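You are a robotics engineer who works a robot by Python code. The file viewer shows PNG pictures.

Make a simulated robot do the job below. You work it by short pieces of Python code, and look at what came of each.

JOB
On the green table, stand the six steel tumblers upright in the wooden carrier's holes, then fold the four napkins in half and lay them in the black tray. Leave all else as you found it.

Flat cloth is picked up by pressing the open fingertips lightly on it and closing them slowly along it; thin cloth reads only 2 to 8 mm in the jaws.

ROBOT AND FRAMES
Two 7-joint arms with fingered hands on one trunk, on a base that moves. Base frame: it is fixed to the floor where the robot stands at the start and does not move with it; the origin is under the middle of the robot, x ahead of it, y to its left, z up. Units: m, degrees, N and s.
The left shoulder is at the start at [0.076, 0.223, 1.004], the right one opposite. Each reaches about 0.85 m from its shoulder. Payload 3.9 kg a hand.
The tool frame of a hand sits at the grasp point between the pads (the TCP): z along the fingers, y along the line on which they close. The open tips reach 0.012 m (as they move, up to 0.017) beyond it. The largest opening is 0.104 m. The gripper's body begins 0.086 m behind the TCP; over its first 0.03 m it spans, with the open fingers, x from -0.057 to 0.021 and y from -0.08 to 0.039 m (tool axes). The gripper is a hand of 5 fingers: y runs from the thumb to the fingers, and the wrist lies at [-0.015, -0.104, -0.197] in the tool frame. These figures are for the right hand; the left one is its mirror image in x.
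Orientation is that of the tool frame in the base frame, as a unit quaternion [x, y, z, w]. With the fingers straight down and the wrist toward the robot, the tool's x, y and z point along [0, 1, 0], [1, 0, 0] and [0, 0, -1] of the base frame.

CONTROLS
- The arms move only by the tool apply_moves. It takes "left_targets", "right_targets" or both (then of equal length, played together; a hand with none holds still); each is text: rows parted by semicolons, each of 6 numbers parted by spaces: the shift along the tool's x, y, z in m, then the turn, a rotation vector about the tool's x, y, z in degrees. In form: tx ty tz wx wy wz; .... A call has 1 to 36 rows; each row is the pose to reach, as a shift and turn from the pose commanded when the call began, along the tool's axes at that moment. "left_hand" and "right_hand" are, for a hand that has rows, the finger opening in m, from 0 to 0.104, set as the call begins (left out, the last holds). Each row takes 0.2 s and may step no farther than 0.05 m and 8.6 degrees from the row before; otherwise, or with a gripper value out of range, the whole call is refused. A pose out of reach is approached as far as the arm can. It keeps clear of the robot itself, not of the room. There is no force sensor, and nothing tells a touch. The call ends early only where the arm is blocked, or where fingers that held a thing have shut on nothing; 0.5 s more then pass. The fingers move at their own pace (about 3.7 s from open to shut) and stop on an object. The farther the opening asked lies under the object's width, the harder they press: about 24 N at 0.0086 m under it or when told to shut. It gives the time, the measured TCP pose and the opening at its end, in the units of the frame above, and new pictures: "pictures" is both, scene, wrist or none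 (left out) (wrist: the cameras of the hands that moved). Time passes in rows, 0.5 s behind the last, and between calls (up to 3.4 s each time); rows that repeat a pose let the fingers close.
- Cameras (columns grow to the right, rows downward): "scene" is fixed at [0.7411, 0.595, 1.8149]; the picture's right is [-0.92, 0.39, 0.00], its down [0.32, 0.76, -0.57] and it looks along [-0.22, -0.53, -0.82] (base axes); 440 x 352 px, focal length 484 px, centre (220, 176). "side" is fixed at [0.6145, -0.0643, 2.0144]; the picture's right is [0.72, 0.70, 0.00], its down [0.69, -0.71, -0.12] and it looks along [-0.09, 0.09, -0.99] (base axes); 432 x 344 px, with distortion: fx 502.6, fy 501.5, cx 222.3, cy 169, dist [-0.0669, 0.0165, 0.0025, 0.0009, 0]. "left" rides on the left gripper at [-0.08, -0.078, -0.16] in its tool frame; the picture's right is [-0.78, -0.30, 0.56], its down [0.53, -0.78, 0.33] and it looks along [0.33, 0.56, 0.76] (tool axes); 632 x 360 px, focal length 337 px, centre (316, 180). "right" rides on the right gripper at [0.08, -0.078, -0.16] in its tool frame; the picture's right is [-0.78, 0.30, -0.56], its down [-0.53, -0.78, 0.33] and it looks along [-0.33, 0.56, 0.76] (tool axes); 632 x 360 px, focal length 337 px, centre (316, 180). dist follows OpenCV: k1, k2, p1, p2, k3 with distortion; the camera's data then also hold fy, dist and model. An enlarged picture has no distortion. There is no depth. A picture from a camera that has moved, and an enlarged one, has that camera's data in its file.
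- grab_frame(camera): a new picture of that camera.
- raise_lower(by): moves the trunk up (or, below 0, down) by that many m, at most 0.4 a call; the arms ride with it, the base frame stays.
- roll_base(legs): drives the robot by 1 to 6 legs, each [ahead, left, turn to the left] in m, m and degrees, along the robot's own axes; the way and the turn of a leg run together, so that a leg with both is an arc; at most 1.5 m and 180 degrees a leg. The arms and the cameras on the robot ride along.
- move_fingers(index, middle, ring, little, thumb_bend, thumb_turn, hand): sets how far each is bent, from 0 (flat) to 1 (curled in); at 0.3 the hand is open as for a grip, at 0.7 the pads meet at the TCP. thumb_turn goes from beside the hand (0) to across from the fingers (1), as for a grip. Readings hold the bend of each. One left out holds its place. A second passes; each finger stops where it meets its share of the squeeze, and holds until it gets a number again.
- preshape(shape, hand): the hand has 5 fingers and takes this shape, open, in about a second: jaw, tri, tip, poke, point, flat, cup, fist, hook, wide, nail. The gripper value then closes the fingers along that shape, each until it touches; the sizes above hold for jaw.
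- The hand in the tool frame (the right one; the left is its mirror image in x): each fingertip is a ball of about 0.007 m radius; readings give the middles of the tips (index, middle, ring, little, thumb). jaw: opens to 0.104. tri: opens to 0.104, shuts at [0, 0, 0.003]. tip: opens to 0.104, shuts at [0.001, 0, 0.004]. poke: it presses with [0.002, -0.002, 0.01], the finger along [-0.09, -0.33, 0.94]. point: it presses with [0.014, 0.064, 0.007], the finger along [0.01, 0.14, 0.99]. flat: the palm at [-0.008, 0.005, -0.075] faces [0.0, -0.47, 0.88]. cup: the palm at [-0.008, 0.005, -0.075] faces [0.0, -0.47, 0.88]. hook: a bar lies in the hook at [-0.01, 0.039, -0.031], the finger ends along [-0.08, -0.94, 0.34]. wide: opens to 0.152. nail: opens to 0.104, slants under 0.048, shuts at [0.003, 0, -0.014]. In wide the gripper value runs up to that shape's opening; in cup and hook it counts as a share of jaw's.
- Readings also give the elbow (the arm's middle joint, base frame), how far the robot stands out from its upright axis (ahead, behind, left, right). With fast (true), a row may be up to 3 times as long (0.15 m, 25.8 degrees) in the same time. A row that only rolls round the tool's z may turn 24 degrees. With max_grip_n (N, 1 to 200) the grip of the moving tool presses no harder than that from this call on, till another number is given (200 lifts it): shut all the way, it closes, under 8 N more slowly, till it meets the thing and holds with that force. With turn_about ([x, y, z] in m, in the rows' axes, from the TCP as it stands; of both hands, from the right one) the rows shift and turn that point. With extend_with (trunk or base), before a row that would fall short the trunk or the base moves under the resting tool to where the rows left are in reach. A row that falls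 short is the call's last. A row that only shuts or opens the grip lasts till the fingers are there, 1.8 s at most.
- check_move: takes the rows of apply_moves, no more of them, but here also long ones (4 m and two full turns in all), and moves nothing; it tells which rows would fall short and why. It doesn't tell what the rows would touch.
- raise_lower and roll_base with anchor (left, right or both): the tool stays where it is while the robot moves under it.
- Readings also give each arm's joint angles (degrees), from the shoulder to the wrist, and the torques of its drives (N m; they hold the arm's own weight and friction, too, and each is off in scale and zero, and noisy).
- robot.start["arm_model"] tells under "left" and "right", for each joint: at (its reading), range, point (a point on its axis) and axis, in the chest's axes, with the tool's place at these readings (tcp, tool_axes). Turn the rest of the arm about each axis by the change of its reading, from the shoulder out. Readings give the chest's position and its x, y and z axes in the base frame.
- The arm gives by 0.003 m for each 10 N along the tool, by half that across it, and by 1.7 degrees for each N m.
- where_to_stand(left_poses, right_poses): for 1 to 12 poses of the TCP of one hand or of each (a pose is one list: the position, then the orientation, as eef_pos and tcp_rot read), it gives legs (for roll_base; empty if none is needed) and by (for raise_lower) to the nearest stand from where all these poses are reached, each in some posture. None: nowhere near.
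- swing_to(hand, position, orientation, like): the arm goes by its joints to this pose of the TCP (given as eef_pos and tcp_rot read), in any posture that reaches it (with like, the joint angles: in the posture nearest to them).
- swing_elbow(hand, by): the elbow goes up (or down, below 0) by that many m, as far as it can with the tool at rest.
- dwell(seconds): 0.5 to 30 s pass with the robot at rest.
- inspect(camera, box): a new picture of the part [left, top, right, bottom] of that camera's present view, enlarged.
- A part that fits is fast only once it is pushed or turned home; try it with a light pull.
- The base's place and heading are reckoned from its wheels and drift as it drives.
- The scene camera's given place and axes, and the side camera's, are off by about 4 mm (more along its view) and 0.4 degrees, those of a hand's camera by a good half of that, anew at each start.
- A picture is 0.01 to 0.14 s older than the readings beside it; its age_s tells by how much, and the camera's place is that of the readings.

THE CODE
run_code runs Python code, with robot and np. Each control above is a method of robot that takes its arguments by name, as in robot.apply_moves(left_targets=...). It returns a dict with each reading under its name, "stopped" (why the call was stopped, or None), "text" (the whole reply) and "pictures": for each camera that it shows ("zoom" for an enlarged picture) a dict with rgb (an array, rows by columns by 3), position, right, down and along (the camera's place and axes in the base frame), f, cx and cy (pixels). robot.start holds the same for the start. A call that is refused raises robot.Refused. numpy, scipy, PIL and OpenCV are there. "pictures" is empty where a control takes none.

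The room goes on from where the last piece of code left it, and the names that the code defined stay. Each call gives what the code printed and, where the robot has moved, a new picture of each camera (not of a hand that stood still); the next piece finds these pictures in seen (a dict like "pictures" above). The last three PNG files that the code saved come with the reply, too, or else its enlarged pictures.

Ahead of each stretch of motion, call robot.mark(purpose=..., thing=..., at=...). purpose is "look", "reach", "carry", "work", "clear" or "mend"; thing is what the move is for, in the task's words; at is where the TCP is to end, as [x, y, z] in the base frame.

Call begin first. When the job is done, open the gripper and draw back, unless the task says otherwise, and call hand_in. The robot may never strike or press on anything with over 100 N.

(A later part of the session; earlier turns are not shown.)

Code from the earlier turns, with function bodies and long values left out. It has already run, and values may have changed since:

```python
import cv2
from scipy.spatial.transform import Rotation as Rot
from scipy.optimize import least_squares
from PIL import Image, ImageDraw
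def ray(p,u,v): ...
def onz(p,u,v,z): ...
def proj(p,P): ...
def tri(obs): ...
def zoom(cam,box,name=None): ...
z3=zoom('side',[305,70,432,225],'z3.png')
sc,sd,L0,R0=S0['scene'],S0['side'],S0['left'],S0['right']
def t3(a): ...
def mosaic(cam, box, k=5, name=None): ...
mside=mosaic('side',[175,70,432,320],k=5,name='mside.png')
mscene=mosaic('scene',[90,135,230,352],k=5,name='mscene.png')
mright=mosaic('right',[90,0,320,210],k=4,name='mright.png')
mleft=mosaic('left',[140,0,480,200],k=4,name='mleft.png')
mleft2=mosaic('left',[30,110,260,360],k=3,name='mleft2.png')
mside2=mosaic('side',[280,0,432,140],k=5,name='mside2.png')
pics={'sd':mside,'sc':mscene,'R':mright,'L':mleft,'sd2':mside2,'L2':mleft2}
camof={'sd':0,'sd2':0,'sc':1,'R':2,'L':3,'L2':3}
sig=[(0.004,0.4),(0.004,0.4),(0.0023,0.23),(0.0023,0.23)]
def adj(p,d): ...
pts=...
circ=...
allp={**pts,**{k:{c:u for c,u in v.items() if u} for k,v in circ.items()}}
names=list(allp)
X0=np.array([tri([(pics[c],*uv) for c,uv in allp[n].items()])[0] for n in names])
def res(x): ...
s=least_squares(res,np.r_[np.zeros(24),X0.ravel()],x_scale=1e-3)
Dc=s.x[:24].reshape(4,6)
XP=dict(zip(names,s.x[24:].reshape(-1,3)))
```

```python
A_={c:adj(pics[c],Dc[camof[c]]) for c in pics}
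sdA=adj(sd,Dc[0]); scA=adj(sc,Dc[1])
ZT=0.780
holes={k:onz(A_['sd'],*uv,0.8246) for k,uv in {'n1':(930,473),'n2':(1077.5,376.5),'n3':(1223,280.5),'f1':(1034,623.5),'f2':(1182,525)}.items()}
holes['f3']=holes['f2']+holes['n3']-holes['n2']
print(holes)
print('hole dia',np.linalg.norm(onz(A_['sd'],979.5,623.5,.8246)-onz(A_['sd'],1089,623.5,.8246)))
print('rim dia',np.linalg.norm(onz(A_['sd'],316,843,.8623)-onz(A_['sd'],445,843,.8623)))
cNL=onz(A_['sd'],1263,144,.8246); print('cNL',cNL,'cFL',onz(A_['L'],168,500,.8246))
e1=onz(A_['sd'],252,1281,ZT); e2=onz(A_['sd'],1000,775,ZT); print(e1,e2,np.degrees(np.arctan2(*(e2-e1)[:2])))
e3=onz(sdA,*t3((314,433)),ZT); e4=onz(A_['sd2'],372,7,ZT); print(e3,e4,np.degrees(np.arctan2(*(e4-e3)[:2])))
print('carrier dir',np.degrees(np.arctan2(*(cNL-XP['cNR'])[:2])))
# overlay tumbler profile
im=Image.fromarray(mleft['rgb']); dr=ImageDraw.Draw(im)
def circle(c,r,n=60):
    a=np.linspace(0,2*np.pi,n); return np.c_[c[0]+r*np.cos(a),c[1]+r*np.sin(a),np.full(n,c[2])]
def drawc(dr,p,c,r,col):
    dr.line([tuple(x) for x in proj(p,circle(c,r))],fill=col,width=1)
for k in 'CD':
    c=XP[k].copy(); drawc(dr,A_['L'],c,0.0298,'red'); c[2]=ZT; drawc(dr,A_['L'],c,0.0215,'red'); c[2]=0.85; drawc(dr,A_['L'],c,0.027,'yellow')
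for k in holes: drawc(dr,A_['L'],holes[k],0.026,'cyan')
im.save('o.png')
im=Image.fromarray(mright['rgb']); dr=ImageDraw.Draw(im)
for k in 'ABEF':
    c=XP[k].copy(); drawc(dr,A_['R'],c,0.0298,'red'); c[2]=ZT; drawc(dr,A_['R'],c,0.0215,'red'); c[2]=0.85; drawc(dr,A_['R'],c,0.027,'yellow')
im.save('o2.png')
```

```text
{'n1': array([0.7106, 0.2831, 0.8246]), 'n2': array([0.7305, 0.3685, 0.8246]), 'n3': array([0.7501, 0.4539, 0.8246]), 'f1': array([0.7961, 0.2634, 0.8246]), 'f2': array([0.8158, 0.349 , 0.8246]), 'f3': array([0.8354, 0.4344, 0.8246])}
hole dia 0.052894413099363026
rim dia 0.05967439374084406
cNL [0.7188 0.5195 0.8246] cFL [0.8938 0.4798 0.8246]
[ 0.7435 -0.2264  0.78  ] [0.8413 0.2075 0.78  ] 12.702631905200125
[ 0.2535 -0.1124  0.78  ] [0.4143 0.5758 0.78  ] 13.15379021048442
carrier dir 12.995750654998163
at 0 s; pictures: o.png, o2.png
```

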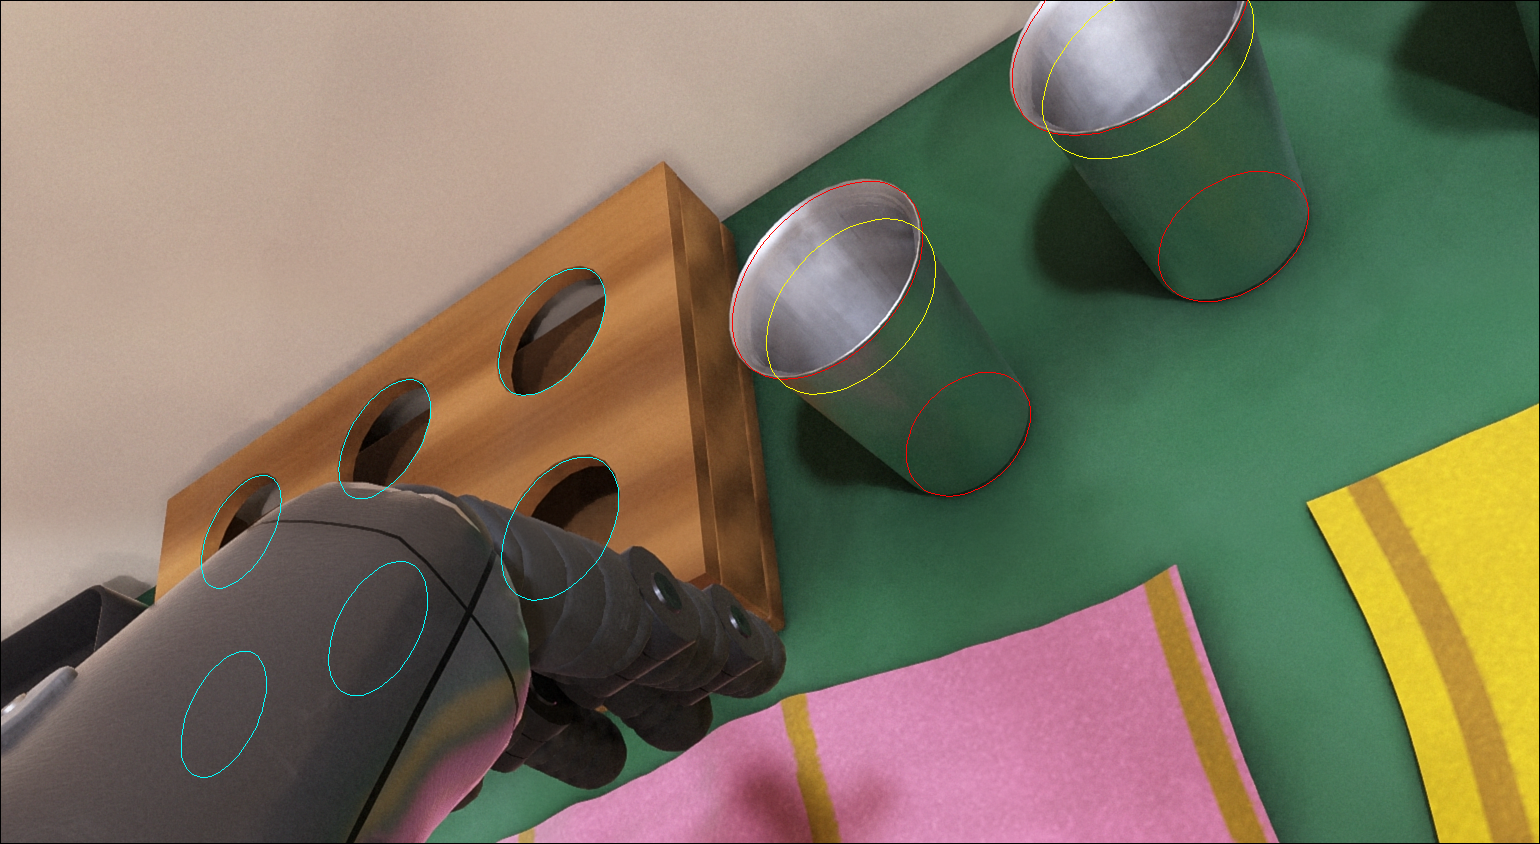

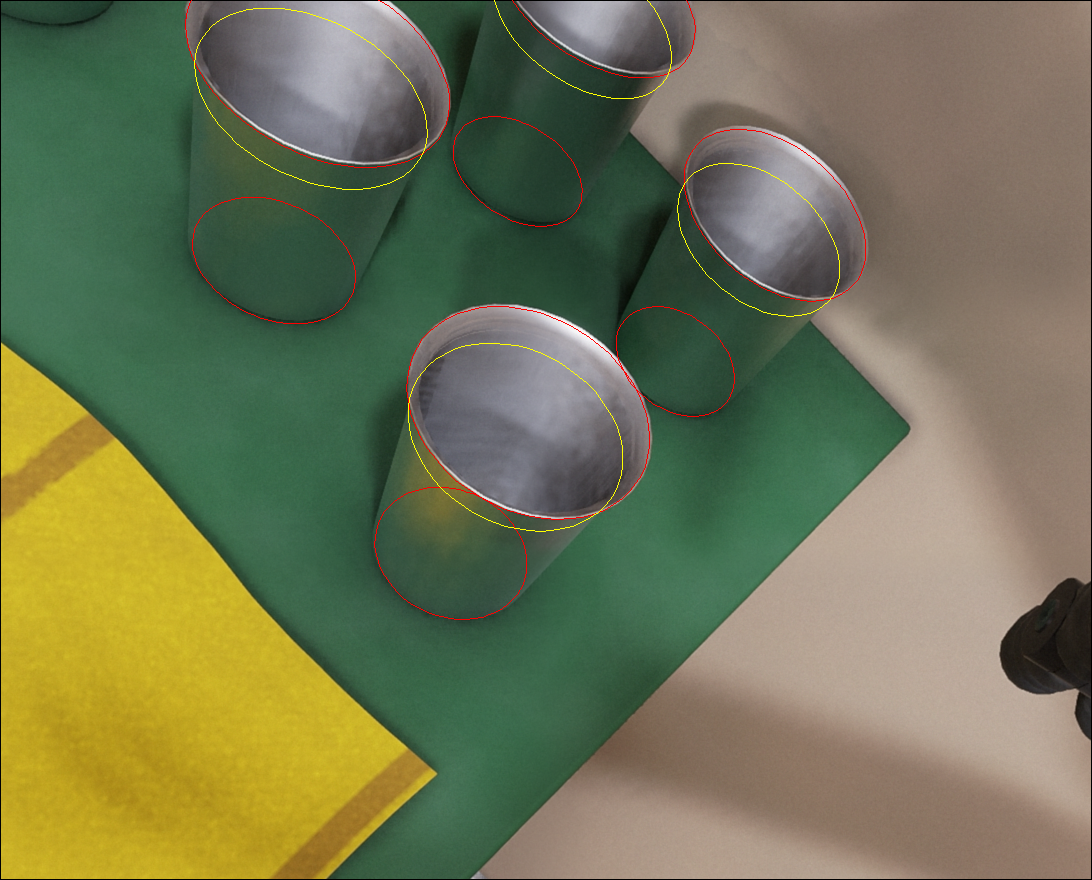

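```python
TH=np.radians(-13.0); TO=np.array([0.2535,-0.1124,0])
U=np.array([np.cos(TH),np.sin(TH),0]); V=np.array([-np.sin(TH),np.cos(TH),0]); Z=np.array([0,0,1.])
def T(u,v,z): return TO+u*U+v*V+z*Z
def toT(P): P=np.array(P,float); d=P-TO; return np.array([d@U,d@V,P[2]])
cups={k:XP[k].copy() for k in 'ABCDEF'}
for k,v in {**cups,**holes}.items(): print(k,toT(v))
print('base',toT([0,0,0]))
R0m=np.array([[0,1,0],[1,0,0],[0,0,-1.]]).T
def ori(yaw=0,pitch=0,roll=0):
    # yaw about the vertical from the table's u; pitch>0: fingers point ahead; roll about tool y
    return Rot.from_euler('z',TH+np.radians(yaw)).as_matrix()@R0m@Rot.from_euler('x',-pitch,degrees=True).as_matrix()@Rot.from_euler('y',roll,degrees=True).as_matrix()
def pose(P,R): return list(map(float,np.r_[P,Rot.from_matrix(R).as_quat()]))
for hand in ('left','right'):
  for yaw in (-40,0,40):
    ps=[pose([*cups[k][:2],0.845],ori(yaw)) for k in 'AEFD']+[pose([*holes[k][:2],z],ori(yaw)) for k in ('f1','f3','n3') for z in (0.85,0.95)]
    r=robot.where_to_stand(**{hand+'_poses':ps}); print(hand,yaw,r['text'])
mb=mosaic('side',[30,20,200,190],k=4,name='mb.png')
mb2=mosaic('scene',[290,130,440,352],k=4,name='mb2.png')
```

```text
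A [0.3283 0.0683 0.8623]
B [0.3593 0.1648 0.8623]
C [0.3728 0.2685 0.8623]
D [0.3514 0.3593 0.8623]
E [0.442  0.0721 0.8623]
F [0.4516 0.1526 0.8623]
n1 [0.3564 0.4882 0.8246]
n2 [0.3566 0.5759 0.8246]
n3 [0.3565 0.6635 0.8246]
f1 [0.4442 0.4882 0.8246]
f2 [0.4441 0.5761 0.8246]
f3 [0.444  0.6637 0.8246]
base [-0.2723  0.0525  0.    ]
left -40 legs: [[0.225, 0.15, 0.0], [0.0, 0.0, -15.0]]
by: 0.0
left 0 legs: [[0.15, 0.075, 0.0], [0.0, 0.0, -15.0]]
by: 0.0
left 40 legs: [[0.15, 0.0, 0.0], [0.0, 0.0, -15.0]]
by: 0.0
right -40 legs: [[0.3, 0.525, 0.0]]
by: 0.0
right 0 legs: [[0.225, 0.45, 0.0]]
by: 0.0
right 40 legs: [[0.225, 0.3, 0.0], [0.0, 0.0, 15.0]]
by: 0.0
at 0 s; pictures: scene, side, mb.png, mb2.png
```

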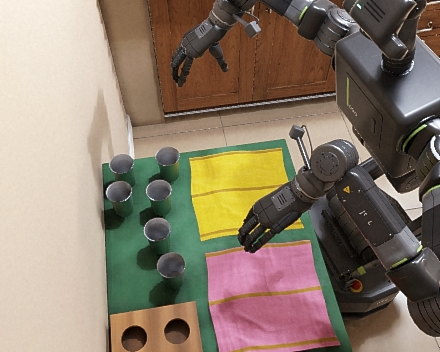

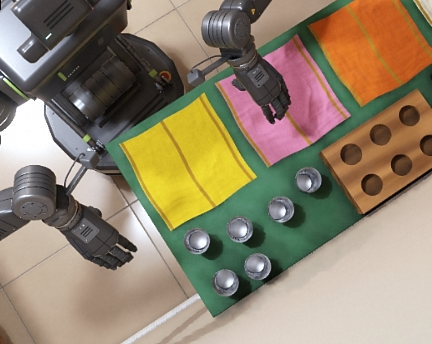

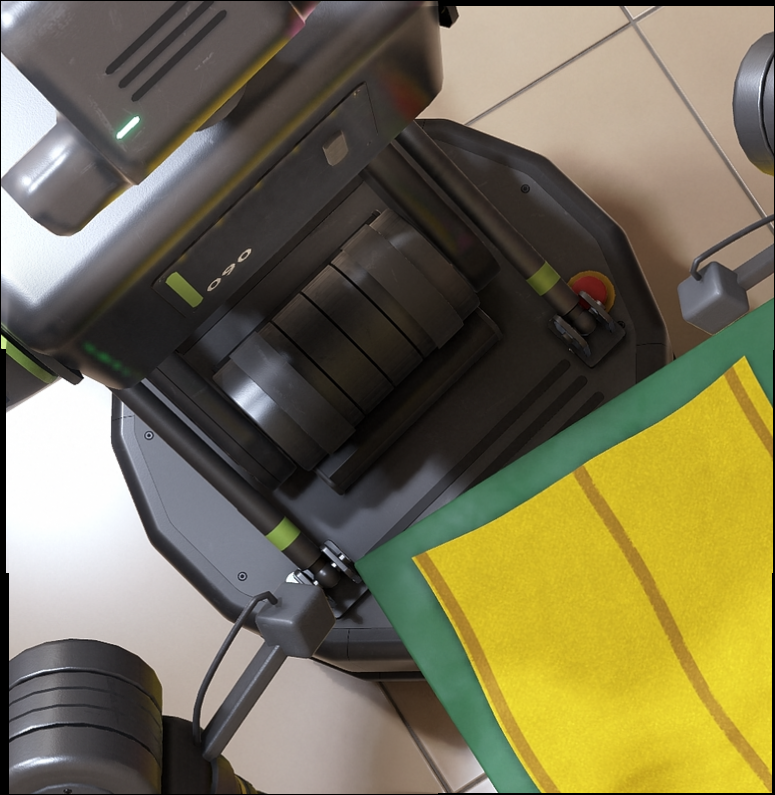

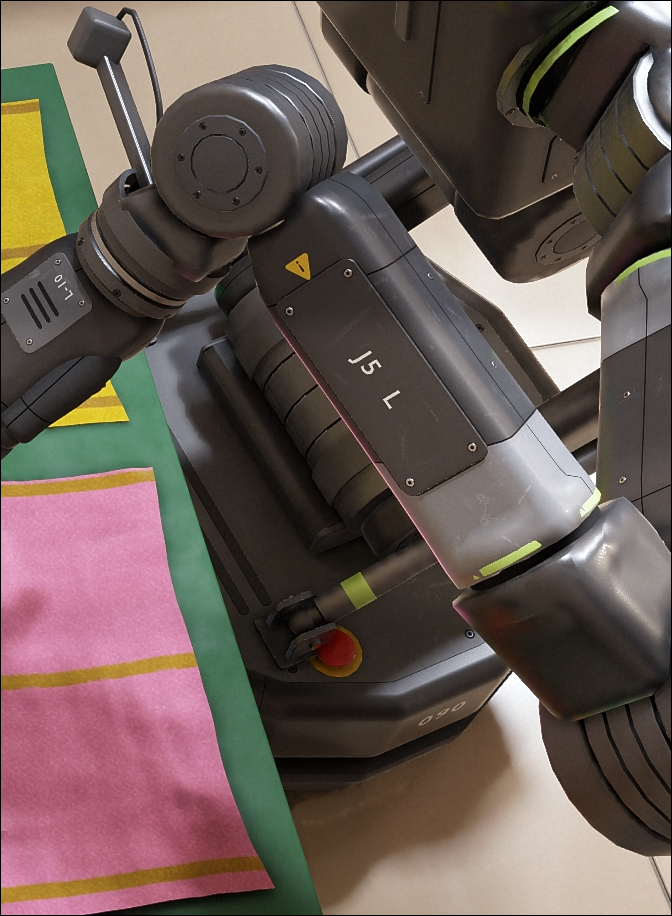

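```python
mbA=adj(mb,Dc[0]); mb2A=adj(mb2,Dc[1])
print('button',tri([(mbA,590,290),(mb2A,339,646)]))
print('screw',tri([(mbA,525,188),(mb2A,470,633)]))
for uv in [(667,345),(632,245),(550,157),(452,120),(111,440),(150,540),(245,628),(340,670),(410,672)]: print(uv,onz(mbA,*uv,0.26))
for uv in [(330,790),(260,757),(335,757),(470,720),(262,680),(350,690)]: print(uv,onz(mb2A,*uv,0.1),onz(mb2A,*uv,0.27))
print('chest bottom front left',tri([(mbA,435,95),(mb2A,490,218)]))
print('chest mark',tri([(mbA,185,288),(scA,*t3((1048,300)))]))
AM=robot.start['arm_model']
def fk(hand,q,chest=None):
    m=AM[hand]; R=np.eye(3); t=np.zeros(3); pts=[]; axs=[]
    for i in range(7):
        p=np.array(m['point'][i]); a=np.array(m['axis'][i]); a=a/np.linalg.norm(a)
        pts.append(R@p+t); axs.append(R@a)
        Ri=Rot.from_rotvec(a*np.radians(q[i]-m['at'][i])).as_matrix()
        t=t+R@(p-Ri@p); R=R@Ri
    P=R@np.array(m['tcp'])+t; Rt=R@np.array(m['tool_axes']).T
    return P,Rt,np.array(pts)
st=robot.start
C=np.array(st['chest axes']).T; cp=np.array(st['chest position'])
for h in ('left','right'):
    P,Rt,pp=fk(h,st[h+'_joint angles']); print(C@P+cp,st[h+'_eef_pos']); print(pp@C.T+cp)
```

```text
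button (array([0.0819, 0.1917, 0.2665]), [0.0003, 0.0003])
screw (array([-0.0342,  0.2211,  0.2523]), [0.001, 0.001])
(667, 345) [0.1672 0.2048 0.26  ]
(632, 245) [0.0774 0.2502 0.26  ]
(550, 157) [-0.0368  0.2575  0.26  ]
(452, 120) [-0.1278  0.2196  0.26  ]
(111, 440) [-0.1357 -0.2108  0.26  ]
(150, 540) [-0.043  -0.2501  0.26  ]
(245, 628) [ 0.0769 -0.2464  0.26  ]
(340, 670) [ 0.1659 -0.2136  0.26  ]
(410, 672) [ 0.2125 -0.1712  0.26  ]
(330, 790) [0.0908 0.2616 0.1   ] [0.1553 0.295  0.27  ]
(260, 757) [0.1331 0.2114 0.1   ] [0.1934 0.2497 0.27  ]
(335, 757) [0.0707 0.2375 0.1   ] [0.1372 0.2732 0.27  ]
(470, 720) [-0.0609  0.2552  0.1   ] [0.0186 0.2892 0.27  ]
(262, 680) [0.0944 0.1491 0.1   ] [0.1585 0.1936 0.27  ]
(350, 690) [0.0247 0.1887 0.1   ] [0.0957 0.2292 0.27  ]
chest bottom front left (array([0.0893, 0.1336, 0.8265]), [0.0032, 0.0032])
chest mark (array([ 0.1173, -0.0647,  0.9249]), [0.0023, 0.0023])
[0.4654 0.1911 0.938 ] [0.4672, 0.1906, 0.9371]
[[0.076  0.1536 1.0044]
 [0.076  0.2231 1.0044]
 [0.1332 0.3028 1.0091]
 [0.2807 0.4784 1.0295]
 [0.3185 0.3954 1.0676]
 [0.3609 0.2059 1.1352]
 [0.3939 0.2059 1.0913]]
[ 0.4518 -0.2197  0.9993] [0.4537, -0.2198, 0.9979]
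[[ 0.076  -0.1535  1.0043]
 [ 0.076  -0.223   1.0043]
 [ 0.1234 -0.3072  1.022 ]
 [ 0.2473 -0.494   1.0746]
 [ 0.2897 -0.4171  1.1199]
 [ 0.3469 -0.2349  1.1963]
 [ 0.3802 -0.2349  1.1525]]
at 0 s; pictures: none, as the robot has not moved
```

```python
mr2=mosaic('right',[40,190,380,360],k=3,name='mr2.png')
for uv in [(0,1274),(175,1160)]: print('side board foot',toT(onz(A_['sd'],*uv,0)))
for uv in [(0,1307),(186,1185)]: print('side board top',[toT(onz(A_['sd'],*uv,z))[0] for z in (0.06,0.08,0.1,0.12)])
for uv in [(256,10),(268,160)]: print('scene board foot',toT(onz(A_['sc'],*uv,0)))
for uv in [(228,10),(242,150)]: print('scene board top',[toT(onz(A_['sc'],*uv,z))[0] for z in (0.06,0.08,0.1,0.12)])
print(toT(XP['tFR']),toT(XP['cFR']),toT(XP['cNR']))
```

```text
side board foot [ 0.4926 -0.2478  0.    ]
side board foot [ 0.494  -0.0838  0.    ]
side board top [np.float64(0.5089051067037097), np.float64(0.5071770349493707), np.float64(0.5054489631950317), np.float64(0.5037208914406927)]
side board top [np.float64(0.5098951062490102), np.float64(0.5081568938648848), np.float64(0.5064186814807595), np.float64(0.5046804690966342)]
scene board foot [ 0.4939 -0.7981  0.    ]
scene board foot [ 0.4946 -0.6105  0.    ]
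scene board top [np.float64(0.5144305973215928), np.float64(0.5121687060746034), np.float64(0.5099068148276137), np.float64(0.5076449235806243)]
scene board top [np.float64(0.5113641503617788), np.float64(0.5091371866785536), np.float64(0.5069102229953284), np.float64(0.5046832593121031)]
[ 0.5034 -0.0012  0.7788] [0.4902 0.4318 0.8245] [0.3112 0.4321 0.8246]
at 0 s; pictures: mr2.png
```

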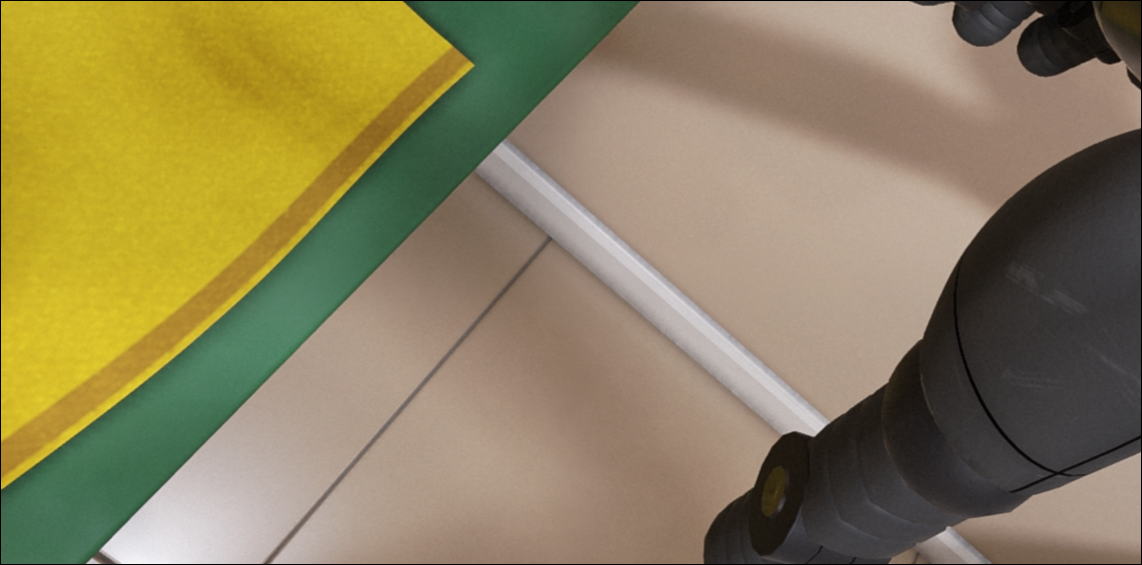

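```python
q=list(st['right_joint angles'])
for e in (2,10,20,30,40,60):
    q[3]=e; P,Rt,pp=fk('right',q); print(e,np.linalg.norm(pp[5]-pp[1]))
def ik(hand,Pc,Rc,q0,w=0.02):
    rg=np.array(AM[hand]['range'])
    def f(q):
        P,Rt,_=fk(hand,q)
        return np.r_[(P-Pc)*1000,np.degrees(Rot.from_matrix(Rt@Rc.T).as_rotvec())*3,(q-q0)*w]
    s=least_squares(f,np.clip(q0,rg[:,0]+3.1,rg[:,1]-3.1),bounds=(rg[:,0]+3,rg[:,1]-3))
    return s.x,np.linalg.norm(s.fun[:6])
def chest_at(u,v,h=0):
    Rb=Rot.from_euler('z',TH+np.radians(h)).as_matrix(); return T(u,v,0)+Rb@cp, Rb@C
for (bu,bv) in [(-0.21,0.66),(-0.2,0.68)]:
    c0,Cm=chest_at(bu,bv); q0=np.array(st['right_joint angles'])
    for k,yaw,z in [('D',-20,.845),('f3',-45,.95),('f3',-45,.85),('C',-20,.845),('f2',-45,.85),('B',-45,.845),('f1',-45,.85),('A',-45,.845),('n3',-45,.85),('E',-45,.845),('E',-45,.95),('F',-65,.845),('n1',-45,.85)]:
        P=np.r_[{**cups,**holes}[k][:2],z]; q0,e=ik('right',Cm.T@(P-c0),Cm.T@ori(yaw),q0); pp=fk('right',q0)[2]@Cm.T+c0
        print(k,np.round(q0),round(e,2),toT(pp[3]),round(np.linalg.norm(pp[5]-pp[1]),3))
ps=[pose([*cups[k][:2],0.845],ori(y)) for k,y in (('A',-45),('E',-45),('F',-65),('D',-20))]+[pose([*holes[k][:2],z],ori(-45)) for k in ('f1','f3','n3') for z in (0.85,0.95)]
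print(robot.where_to_stand(right_poses=ps)['text'], T(-0.21,0.66,0))
```

```text
2 0.630552731734702
10 0.6310414736062122
20 0.6273370843972779
30 0.618866050573438
40 0.6056931669710429
60 0.5656803218677987
D [ 106.   61.  -86.  112. -122.   83. -109.] 0.01 [0.0424 0.1604 1.0131] 0.388
f3 [ 117.   -6.  -85.   49. -119.  106.  -88.] 0.03 [0.1797 0.4913 1.0842] 0.59
f3 [ 108.   -3.  -89.   56. -123.  101.  -80.] 0.0 [0.1909 0.4757 1.0305] 0.574
C [ 107.   68.  -87.  101. -118.   74. -124.] 0.02 [0.0074 0.141  1.0133] 0.431
f2 [ 108.   12.  -90.   71. -122.  101.  -80.] 0.01 [0.1895 0.389  1.032 ] 0.535
B [ 108.   71.  -90.   94. -122.   81. -111.] 0.01 [-0.0115  0.1327  1.0153] 0.461
f1 [ 108.   25.  -90.   80. -123.   98.  -84.] 0.01 [0.1699 0.3158 1.0306] 0.509
A [ 108.   80.  -89.   86. -119.   73. -126.] 0.01 [-0.0572  0.118   1.0114] 0.487
n3 [ 109.    4.  -90.   82. -117.  111.  -63.] 0.02 [0.1925 0.4345 1.0372] 0.501
E [ 107.   58.  -89.   55. -117.   68. -134.] 0.02 [0.0577 0.1709 1.0177] 0.578
E [ 118.   53.  -87.   47. -116.   77. -142.] 0.01 [0.072  0.1878 1.0606] 0.594
F [ 108.   49.  -91.   61. -124.   85. -103.] 0.01 [0.094  0.2017 1.0232] 0.564
n1 [ 109.   33.  -90.  103. -119.  107.  -71.] 0.01 [0.1497 0.2745 1.033 ] 0.424
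D [ 106.   65.  -86.  113. -121.   82. -111.] 0.01 [0.0334 0.1691 1.0123] 0.382
f3 [ 117.   -1.  -85.   57. -118.  108.  -85.] 0.02 [0.1932 0.4813 1.0851] 0.572
f3 [ 108.    2.  -89.   64. -122.  103.  -77.] 0.0 [0.2029 0.468  1.0315] 0.555
C [ 107.   71.  -88.  102. -117.   72. -126.] 0.02 [0.0007 0.1535 1.013 ] 0.429
f2 [ 109.   16.  -90.   77. -122.  101.  -79.] 0.01 [0.195  0.3853 1.033 ] 0.519
B [ 109.   74.  -90.   93. -122.   79. -114.] 0.01 [-0.0159  0.1473  1.0146] 0.461
f1 [ 109.   29.  -90.   84. -122.   98.  -84.] 0.01 [0.1707 0.3151 1.0312] 0.495
A [ 109.   82.  -89.   85. -118.   71. -129.] 0.01 [-0.0575  0.1357  1.0108] 0.493
n3 [ 110.    8.  -90.   88. -116.  111.  -61.] 0.02 [0.2013 0.4321 1.0399] 0.481
E [ 108.   59.  -89.   54. -115.   66. -137.] 0.02 [0.0597 0.1854 1.018 ] 0.58
E [ 119.   54.  -88.   45. -115.   76. -145.] 0.01 [0.075  0.2022 1.0606] 0.597
F [ 109.   52.  -92.   61. -124.   83. -105.] 0.01 [0.0929 0.2115 1.0236] 0.562
n1 [ 110.   37.  -90.  107. -119.  106.  -71.] 0.01 [0.1476 0.2753 1.0349] 0.409
legs: [[0.225, 0.45, 0.0], [0.0, 0.0, 15.0]]
by: 0.0 [0.1973 0.5779 0.    ]
at 0 s; pictures: scene, side
```

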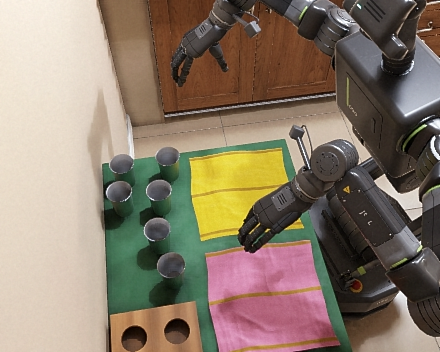

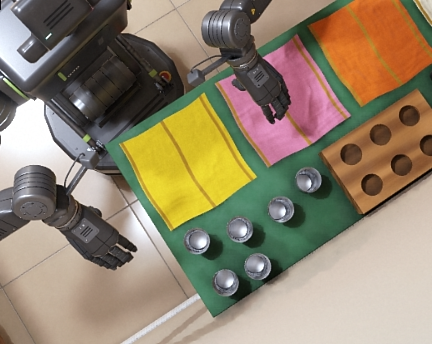

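```python
def onu(p,a,b,u):
    o,d=ray(p,a,b); return o+d*(u-toT(o)[0])/(d@U)
for uv in [(0,289),(180,333)]: print('corner',toT(onu(A_['L2'],*uv,0.507)))
for uv in [(425,166),(197,303),(165,385)]: print('tray rim',[toT(onz(A_['L2'],*uv,z)) for z in (0.80,0.82,0.84)])
print('tray in side',[toT(onz(sdA,*(np.array([397,13])-[z3['cx'],z3['cy']])*502.6/z3['f']+[222.3,169],z)) for z in (0.82,)], toT(onz(adj(z3,Dc[0]),397,13,0.82)))
nap={}
for n,(p,uv) in {'yNR':(mbA,(412,557)),'yNL':(A_['sd'],(205,169)),'yFR':(A_['sd'],(42,852)),'yFL':(A_['sd'],(466,586)),
 'pNR':(A_['sd'],(257,124)),'pNL':(A_['sd2'],(176,178)),'pFR':(A_['sd'],(521,540)),'pFL':(A_['sd'],(931,283)),
 'oNR':(A_['sd2'],(224,139)),'oFR':(A_['sd2'],(488,537))}.items():
    nap[n]=toT(onz(p,*uv,0.785)); print(n,nap[n])
print(toT(onz(A_['sd2'],750,2,.785)),toT(onz(A_['sd2'],845,138,.785)))
```

```text
corner [0.507  1.1804 0.9111]
corner [0.507  1.1784 0.7926]
tray rim [array([0.5012, 0.8163, 0.8   ]), array([0.4731, 0.778 , 0.82  ]), array([0.4451, 0.7398, 0.84  ])]
tray rim [array([0.5173, 1.137 , 0.8   ]), array([0.4882, 1.0773, 0.82  ]), array([0.4591, 1.0175, 0.84  ])]
tray rim [array([0.4516, 1.1579, 0.8   ]), array([0.4268, 1.0967, 0.82  ]), array([0.4021, 1.0356, 0.84  ])]
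tray in side [array([0.304 , 0.7796, 0.82  ])] [0.3039 0.7709 0.82  ]
yNR [0.0213 0.0318 0.785 ]
yNL [0.0262 0.2796 0.785 ]
yFR [0.2732 0.0247 0.785 ]
yFL [0.2773 0.273  0.785 ]
pNR [0.0208 0.3147 0.785 ]
pNL [0.0249 0.564  0.785 ]
pFR [0.273  0.3089 0.785 ]
pFL [0.2772 0.5563 0.785 ]
oNR [0.0209 0.5973 0.785 ]
oFR [0.273  0.5907 0.785 ]
[0.1105 0.8744 0.785 ] [0.1992 0.8723 0.785 ]
at 0 s; pictures: none, as the robot has not moved
```

```python
for (bu,bv,h) in [(-0.275,0.11,-20),(-0.28,0.13,-25)]:
    c0,Cm=chest_at(bu,bv,h); q0=np.array(st['left_joint angles']); print(bu,bv,h)
    for k,yaw,z in [('D',30,.845),('f3',45,.95),('f3',45,.85),('C',30,.845),('f2',45,.85),('B',30,.845),('f1',45,.85),('A',0,.845),('n3',45,.85),('E',0,.845),('E',30,.845),('E',45,.95),('F',60,.845),('F',60,.95),('n1',45,.85)]:
        P=np.r_[{**cups,**holes}[k][:2],z]; q0,e=ik('left',Cm.T@(P-c0),Cm.T@ori(yaw),q0); pp=fk('left',q0)[2]@Cm.T+c0
        print(k,yaw,np.round(q0),round(e,2),toT(pp[3]),round(np.linalg.norm(pp[5]-pp[1]),3))
r=robot.check_move(left_targets="0 0.05 0 0 0 0; 0 0.15 0 0 0 0")
print(r['text']); print(r.keys())
r=robot.check_move(left_targets="0 0.05 0 0 0 0; 0 0.36 0.1 0 0 0")
print(r['text'])
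```

```text
-0.275 0.11 -20
D 30 [ 97.  77. -76. 113.  55. -94.  82.] 0.0 [0.069  0.5567 0.9989] 0.383
f3 45 [115.  72. -72.  48.  51. -83.  34.] 0.03 [0.0846 0.5427 1.0333] 0.593
f3 45 [101.  78. -77.  55.  58. -71.  44.] 0.01 [0.0618 0.5619 1.0051] 0.577
C 30 [ 100.   61.  -79.  107.   53. -100.   89.] 0.01 [0.1331 0.4934 0.9977] 0.409
f2 45 [100.  78. -78.  71.  55. -79.  59.] 0.01 [0.0635 0.5607 1.0037] 0.536
B 30 [ 101.   45.  -80.  103.   53. -107.   99.] 0.01 [0.1782 0.4135 0.9972] 0.425
f1 45 [101.  73. -79.  81.  53. -86.  71.] 0.01 [0.0846 0.5443 1.0033] 0.506
A 0 [102.  39. -81. 106.  54. -95.  83.] 0.01 [0.189  0.3813 0.9994] 0.411
n3 45 [103.  96. -82.  81.  60. -74.  52.] 0.01 [-0.0284  0.6066  1.0074] 0.505
E 0 [104.  34. -85.  80.  56. -81.  67.] 0.01 [0.1955 0.3529 1.0109] 0.51
E 30 [105.  24. -86.  70.  53. -97.  91.] 0.01 [0.2007 0.2985 1.0157] 0.54
E 45 [ 115.   15.  -84.   54.   55. -110.   93.] 0.01 [0.191  0.2506 1.0719] 0.58
F 60 [ 105.   26.  -85.   62.   54. -110.  108.] 0.01 [0.2005 0.3073 1.0144] 0.562
F 60 [ 119.   23.  -93.   55.   63. -112.  102.] 0.01 [0.1903 0.2928 1.0875] 0.578
n1 45 [117.  87. -96. 103.  56. -90.  79.] 0.02 [0.0188 0.5875 1.0108] 0.422
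-0.28 0.13 -25
D 30 [ 97.  82. -76. 115.  55. -95.  84.] 0.01 [0.0782 0.5641 1.0021] 0.373
f3 45 [113.  80. -70.  53.  49. -85.  36.] 0.03 [0.0855 0.5577 1.0247] 0.581
f3 45 [101.  86. -78.  60.  59. -72.  47.] 0.01 [0.0601 0.5765 1.0066] 0.565
C 30 [ 101.   66.  -80.  109.   54. -101.   92.] 0.01 [0.1439 0.4995 1.001 ] 0.4
f2 45 [101.  85. -79.  75.  55. -79.  61.] 0.01 [0.0655 0.573  1.006 ] 0.524
B 30 [ 102.   49.  -81.  104.   54. -108.  102.] 0.01 [0.1898 0.4172 1.0012] 0.418
f1 45 [102.  80. -80.  84.  53. -87.  73.] 0.01 [0.0894 0.5555 1.0056] 0.495
A 0 [103.  43. -82. 107.  54. -95.  85.] 0.01 [0.2008 0.383  1.0036] 0.406
n3 45 [105. 103. -83.  85.  60. -75.  54.] 0.01 [-0.0278  0.616   1.0056] 0.493
E 0 [105.  39. -86.  82.  56. -81.  69.] 0.01 [0.206  0.3586 1.0132] 0.503
E 30 [106.  29. -87.  72.  53. -98.  93.] 0.01 [0.2111 0.304  1.0172] 0.534
E 45 [ 115.   20.  -85.   56.   56. -111.   95.] 0.01 [0.2015 0.2575 1.072 ] 0.575
F 60 [ 105.   31.  -86.   64.   55. -111.  110.] 0.01 [0.2109 0.3152 1.0154] 0.555
F 60 [ 122.   28.  -98.   58.   67. -112.  105.] 0.01 [0.1986 0.3017 1.0951] 0.572
n1 45 [120.  93. -98. 106.  55. -93.  80.] 0.02 [0.0257 0.5957 1.0026] 0.411
every row is in reach
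left fingertips at the last pose, as now bent (base frame): [[0.674, 0.185, 0.935], [0.675, 0.202, 0.934], [0.676, 0.219, 0.938], [0.673, 0.234, 0.957], [0.557, 0.191, 0.936]]
dict_keys(['stopped', 'text', 'every row is in reach', 'left fingertips at the last pose, as now bent (base frame)', 'pictures'])
left hand would fall short: row 2 (row 2: the arm is stretched; short by 0.017 m and 0.0 degrees; the last pose is in reach with the trunk moved by -0.05 m; with extend_with the robot looks for a place from which the rows are in reach)
left fingertips at the last pose, as now bent (base frame): [[0.884, 0.185, 0.835], [0.885, 0.202, 0.834], [0.886, 0.219, 0.838], [0.883, 0.234, 0.857], [0.767, 0.191, 0.836]]
at 0 s; pictures: scene, side
```

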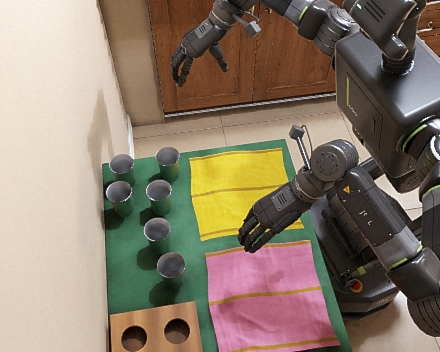

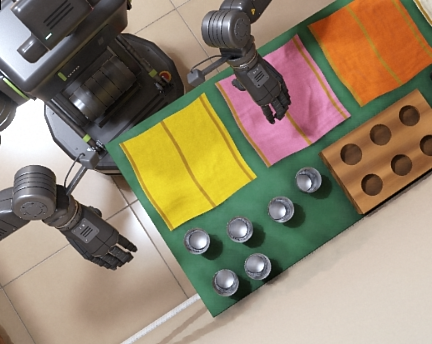

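```python
last=dict(robot.start)
DR=np.zeros(3)   # drift: world = Rz(DR[2]) @ told + (DR[0],DR[1])
def Rz(a): return Rot.from_euler('z',a).as_matrix()
def w2b(P): return Rz(-DR[2])@(np.array(P,float)-np.r_[DR[:2],0])
def b2w(P): return Rz(DR[2])@np.array(P,float)+np.r_[DR[:2],0]
def upd(r):
    for k,v in r.items():
        if k not in ('pictures','text'): last[k]=v
    if r.get('stopped'): print('STOPPED:',r['stopped'])
    return r
def base_now():
    x,y,h=last['robot x, y, heading']; return b2w([x,y,0]), np.radians(h)+DR[2]
def leg_between(P0,h0,P1,h1):
    dth=h1-h0; d=Rz(-h0-dth/2)@(P1-P0); s=1 if abs(dth)<1e-6 else (dth/2)/np.sin(dth/2)
    return [round(float(d[0]*s),4),round(float(d[1]*s),4),round(float(np.degrees(dth)),2)]
def legs_to(way):
    P,h=base_now(); out=[]
    for u,v,hh in way:
        P1=T(u,v,0); h1=TH+np.radians(hh); out.append(leg_between(P,h,P1,h1)); P,h=P1,h1
    return out
lg=legs_to([(-0.282,0.12,-22)]); print(lg)
robot.mark(purpose='reach',thing='steel tumblers',at=[float(x) for x in T(0.222,0.121,0.937)])
r=upd(robot.roll_base(legs=lg)); print(r['text'])
r=upd(robot.preshape(shape='tri',hand='left')); print(r['text'])
```

```text
[[-0.0168, 0.0682, -35.2]]
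time: 2.2
left_eef_pos: [0.4955, -0.0507, 0.9367]
left_tcp_rot: [0.89, 0.456, 0.0, -0.001]
left_gripper_width: 0.1036
left_shape: jaw
left_bend: [0.3, 0.3, 0.3, 0.3, 0.3, 0.97]
left_fingertips: [[-0.0066, 0.0575, 0.0023], [0.0112, 0.0589, 0.0043], [0.0285, 0.06, 0.0005], [0.0426, 0.0566, -0.0186], [-0.0005, -0.0595, 0.0021]]
left_joint angles: [108.2, 54.3, -66.9, 127.7, 73.3, -98.0, 68.5]
left_joint torques: [14.61, -0.24, 6.92, -0.33, -0.46, -0.04, -0.02]
left_elbow: [0.512, 0.292, 1.03]
right_eef_pos: [0.2445, -0.3758, 0.9974]
right_tcp_rot: [0.89, 0.456, 0.0, -0.001]
right_gripper_width: 0.1036
right_shape: jaw
right_bend: [0.3, 0.3, 0.3, 0.3, 0.3, 0.97]
right_fingertips: [[0.0056, 0.0577, 0.0033], [-0.0115, 0.0593, 0.0039], [-0.0282, 0.0595, -0.0003], [-0.0428, 0.0565, -0.0192], [-0.0003, -0.0592, 0.0026]]
right_joint angles: [123.8, 58.9, -72.4, 123.8, -95.3, 97.3, -116.7]
right_joint torques: [11.15, -3.31, 5.35, -1.96, -0.77, -0.29, 0.06]
right_elbow: [-0.083, -0.477, 1.075]
trunk travel left (down, up): [-0.135, 0.256]
robot x, y, heading: [0.004, 0.0702, -35.7]
stands out: [0.54, 0.44, 0.55, 0.56]
chest position: [0.0363, 0.045, 1.0129]
chest axes: [[0.7887, -0.5688, -0.2334], [0.5849, 0.8111, 0.0001], [0.1893, -0.1366, 0.9724]]
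time: 3.1
left_eef_pos: [0.495, -0.0503, 0.9371]
left_tcp_rot: [0.89, 0.456, 0.0, -0.001]
left_gripper_width: 0.1018
left_shape: tri
left_bend: [0.31, 0.3, 0.93, 0.92, 0.3, 0.97]
left_fingertips: [[-0.0086, 0.0577, 0.0032], [0.009, 0.0588, 0.0039], [0.0263, -0.0054, -0.052], [0.037, -0.0094, -0.0556], [-0.0005, -0.0595, 0.0021]]
left_joint angles: [108.2, 54.3, -66.9, 127.7, 73.3, -98.0, 68.5]
left_joint torques: [14.57, -0.94, 6.26, -0.73, -0.44, -0.01, -0.1]
left_elbow: [0.512, 0.292, 1.03]
right_eef_pos: [0.244, -0.3754, 0.9978]
right_tcp_rot: [0.89, 0.456, 0.0, -0.001]
right_gripper_width: 0.1036
right_shape: jaw
right_bend: [0.3, 0.3, 0.3, 0.3, 0.3, 0.97]
right_fingertips: [[0.0056, 0.0577, 0.0033], [-0.0115, 0.0593, 0.0039], [-0.0282, 0.0595, -0.0003], [-0.0428, 0.0565, -0.0192], [-0.0003, -0.0592, 0.0026]]
right_joint angles: [123.8, 58.9, -72.4, 123.8, -95.2, 97.3, -116.7]
right_joint torques: [10.58, -2.99, 5.07, -2.25, -0.9, -0.4, 0.0]
right_elbow: [-0.084, -0.477, 1.075]
trunk travel left (down, up): [-0.135, 0.256]
robot x, y, heading: [0.004, 0.0702, -35.7]
stands out: [0.54, 0.44, 0.55, 0.56]
chest position: [0.0359, 0.0452, 1.0129]
chest axes: [[0.7888, -0.5688, -0.2329], [0.5849, 0.8111, 0.0001], [0.1889, -0.1363, 0.9725]]
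at 3 s; pictures: scene, right, left, side
```

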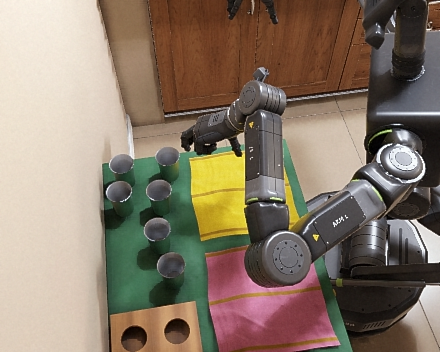

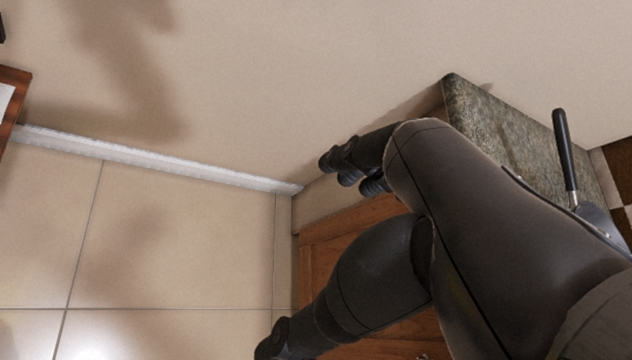

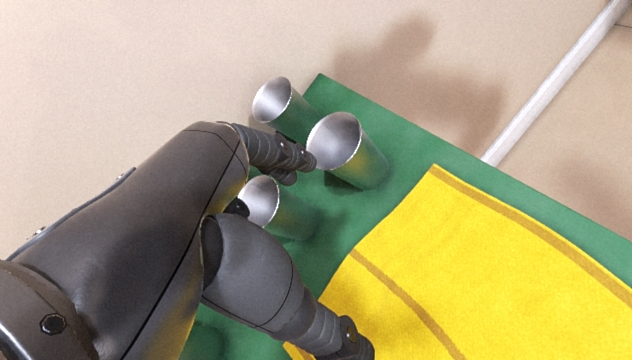

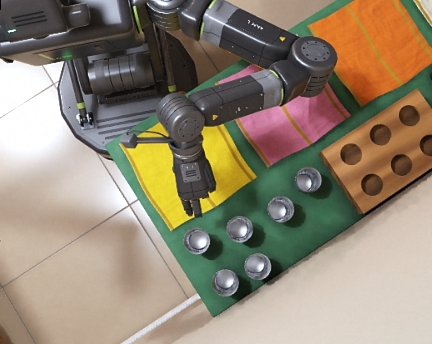

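```python
print({k:v for k,v in seen['scene'].items() if k!='rgb'})
m1=mosaic('left',[190,40,520,360],k=4,name='m1.png')
m1s=mosaic('side',[110,85,240,230],k=6,name='m1s.png')
m1c=mosaic('scene',[170,60,300,170],k=6,name='m1c.png')
```

```text
{'position': array([0.7411, 0.595 , 1.8149]), 'right': array([-0.9221,  0.3869,  0.    ]), 'down': array([ 0.3176,  0.757 , -0.5711]), 'along': array([-0.2209, -0.5266, -0.8209]), 'f': 483.6, 'cx': 220.0, 'cy': 176.0, 'age_s': 0.049}
at 3 s; pictures: m1.png, m1s.png, m1c.png
```

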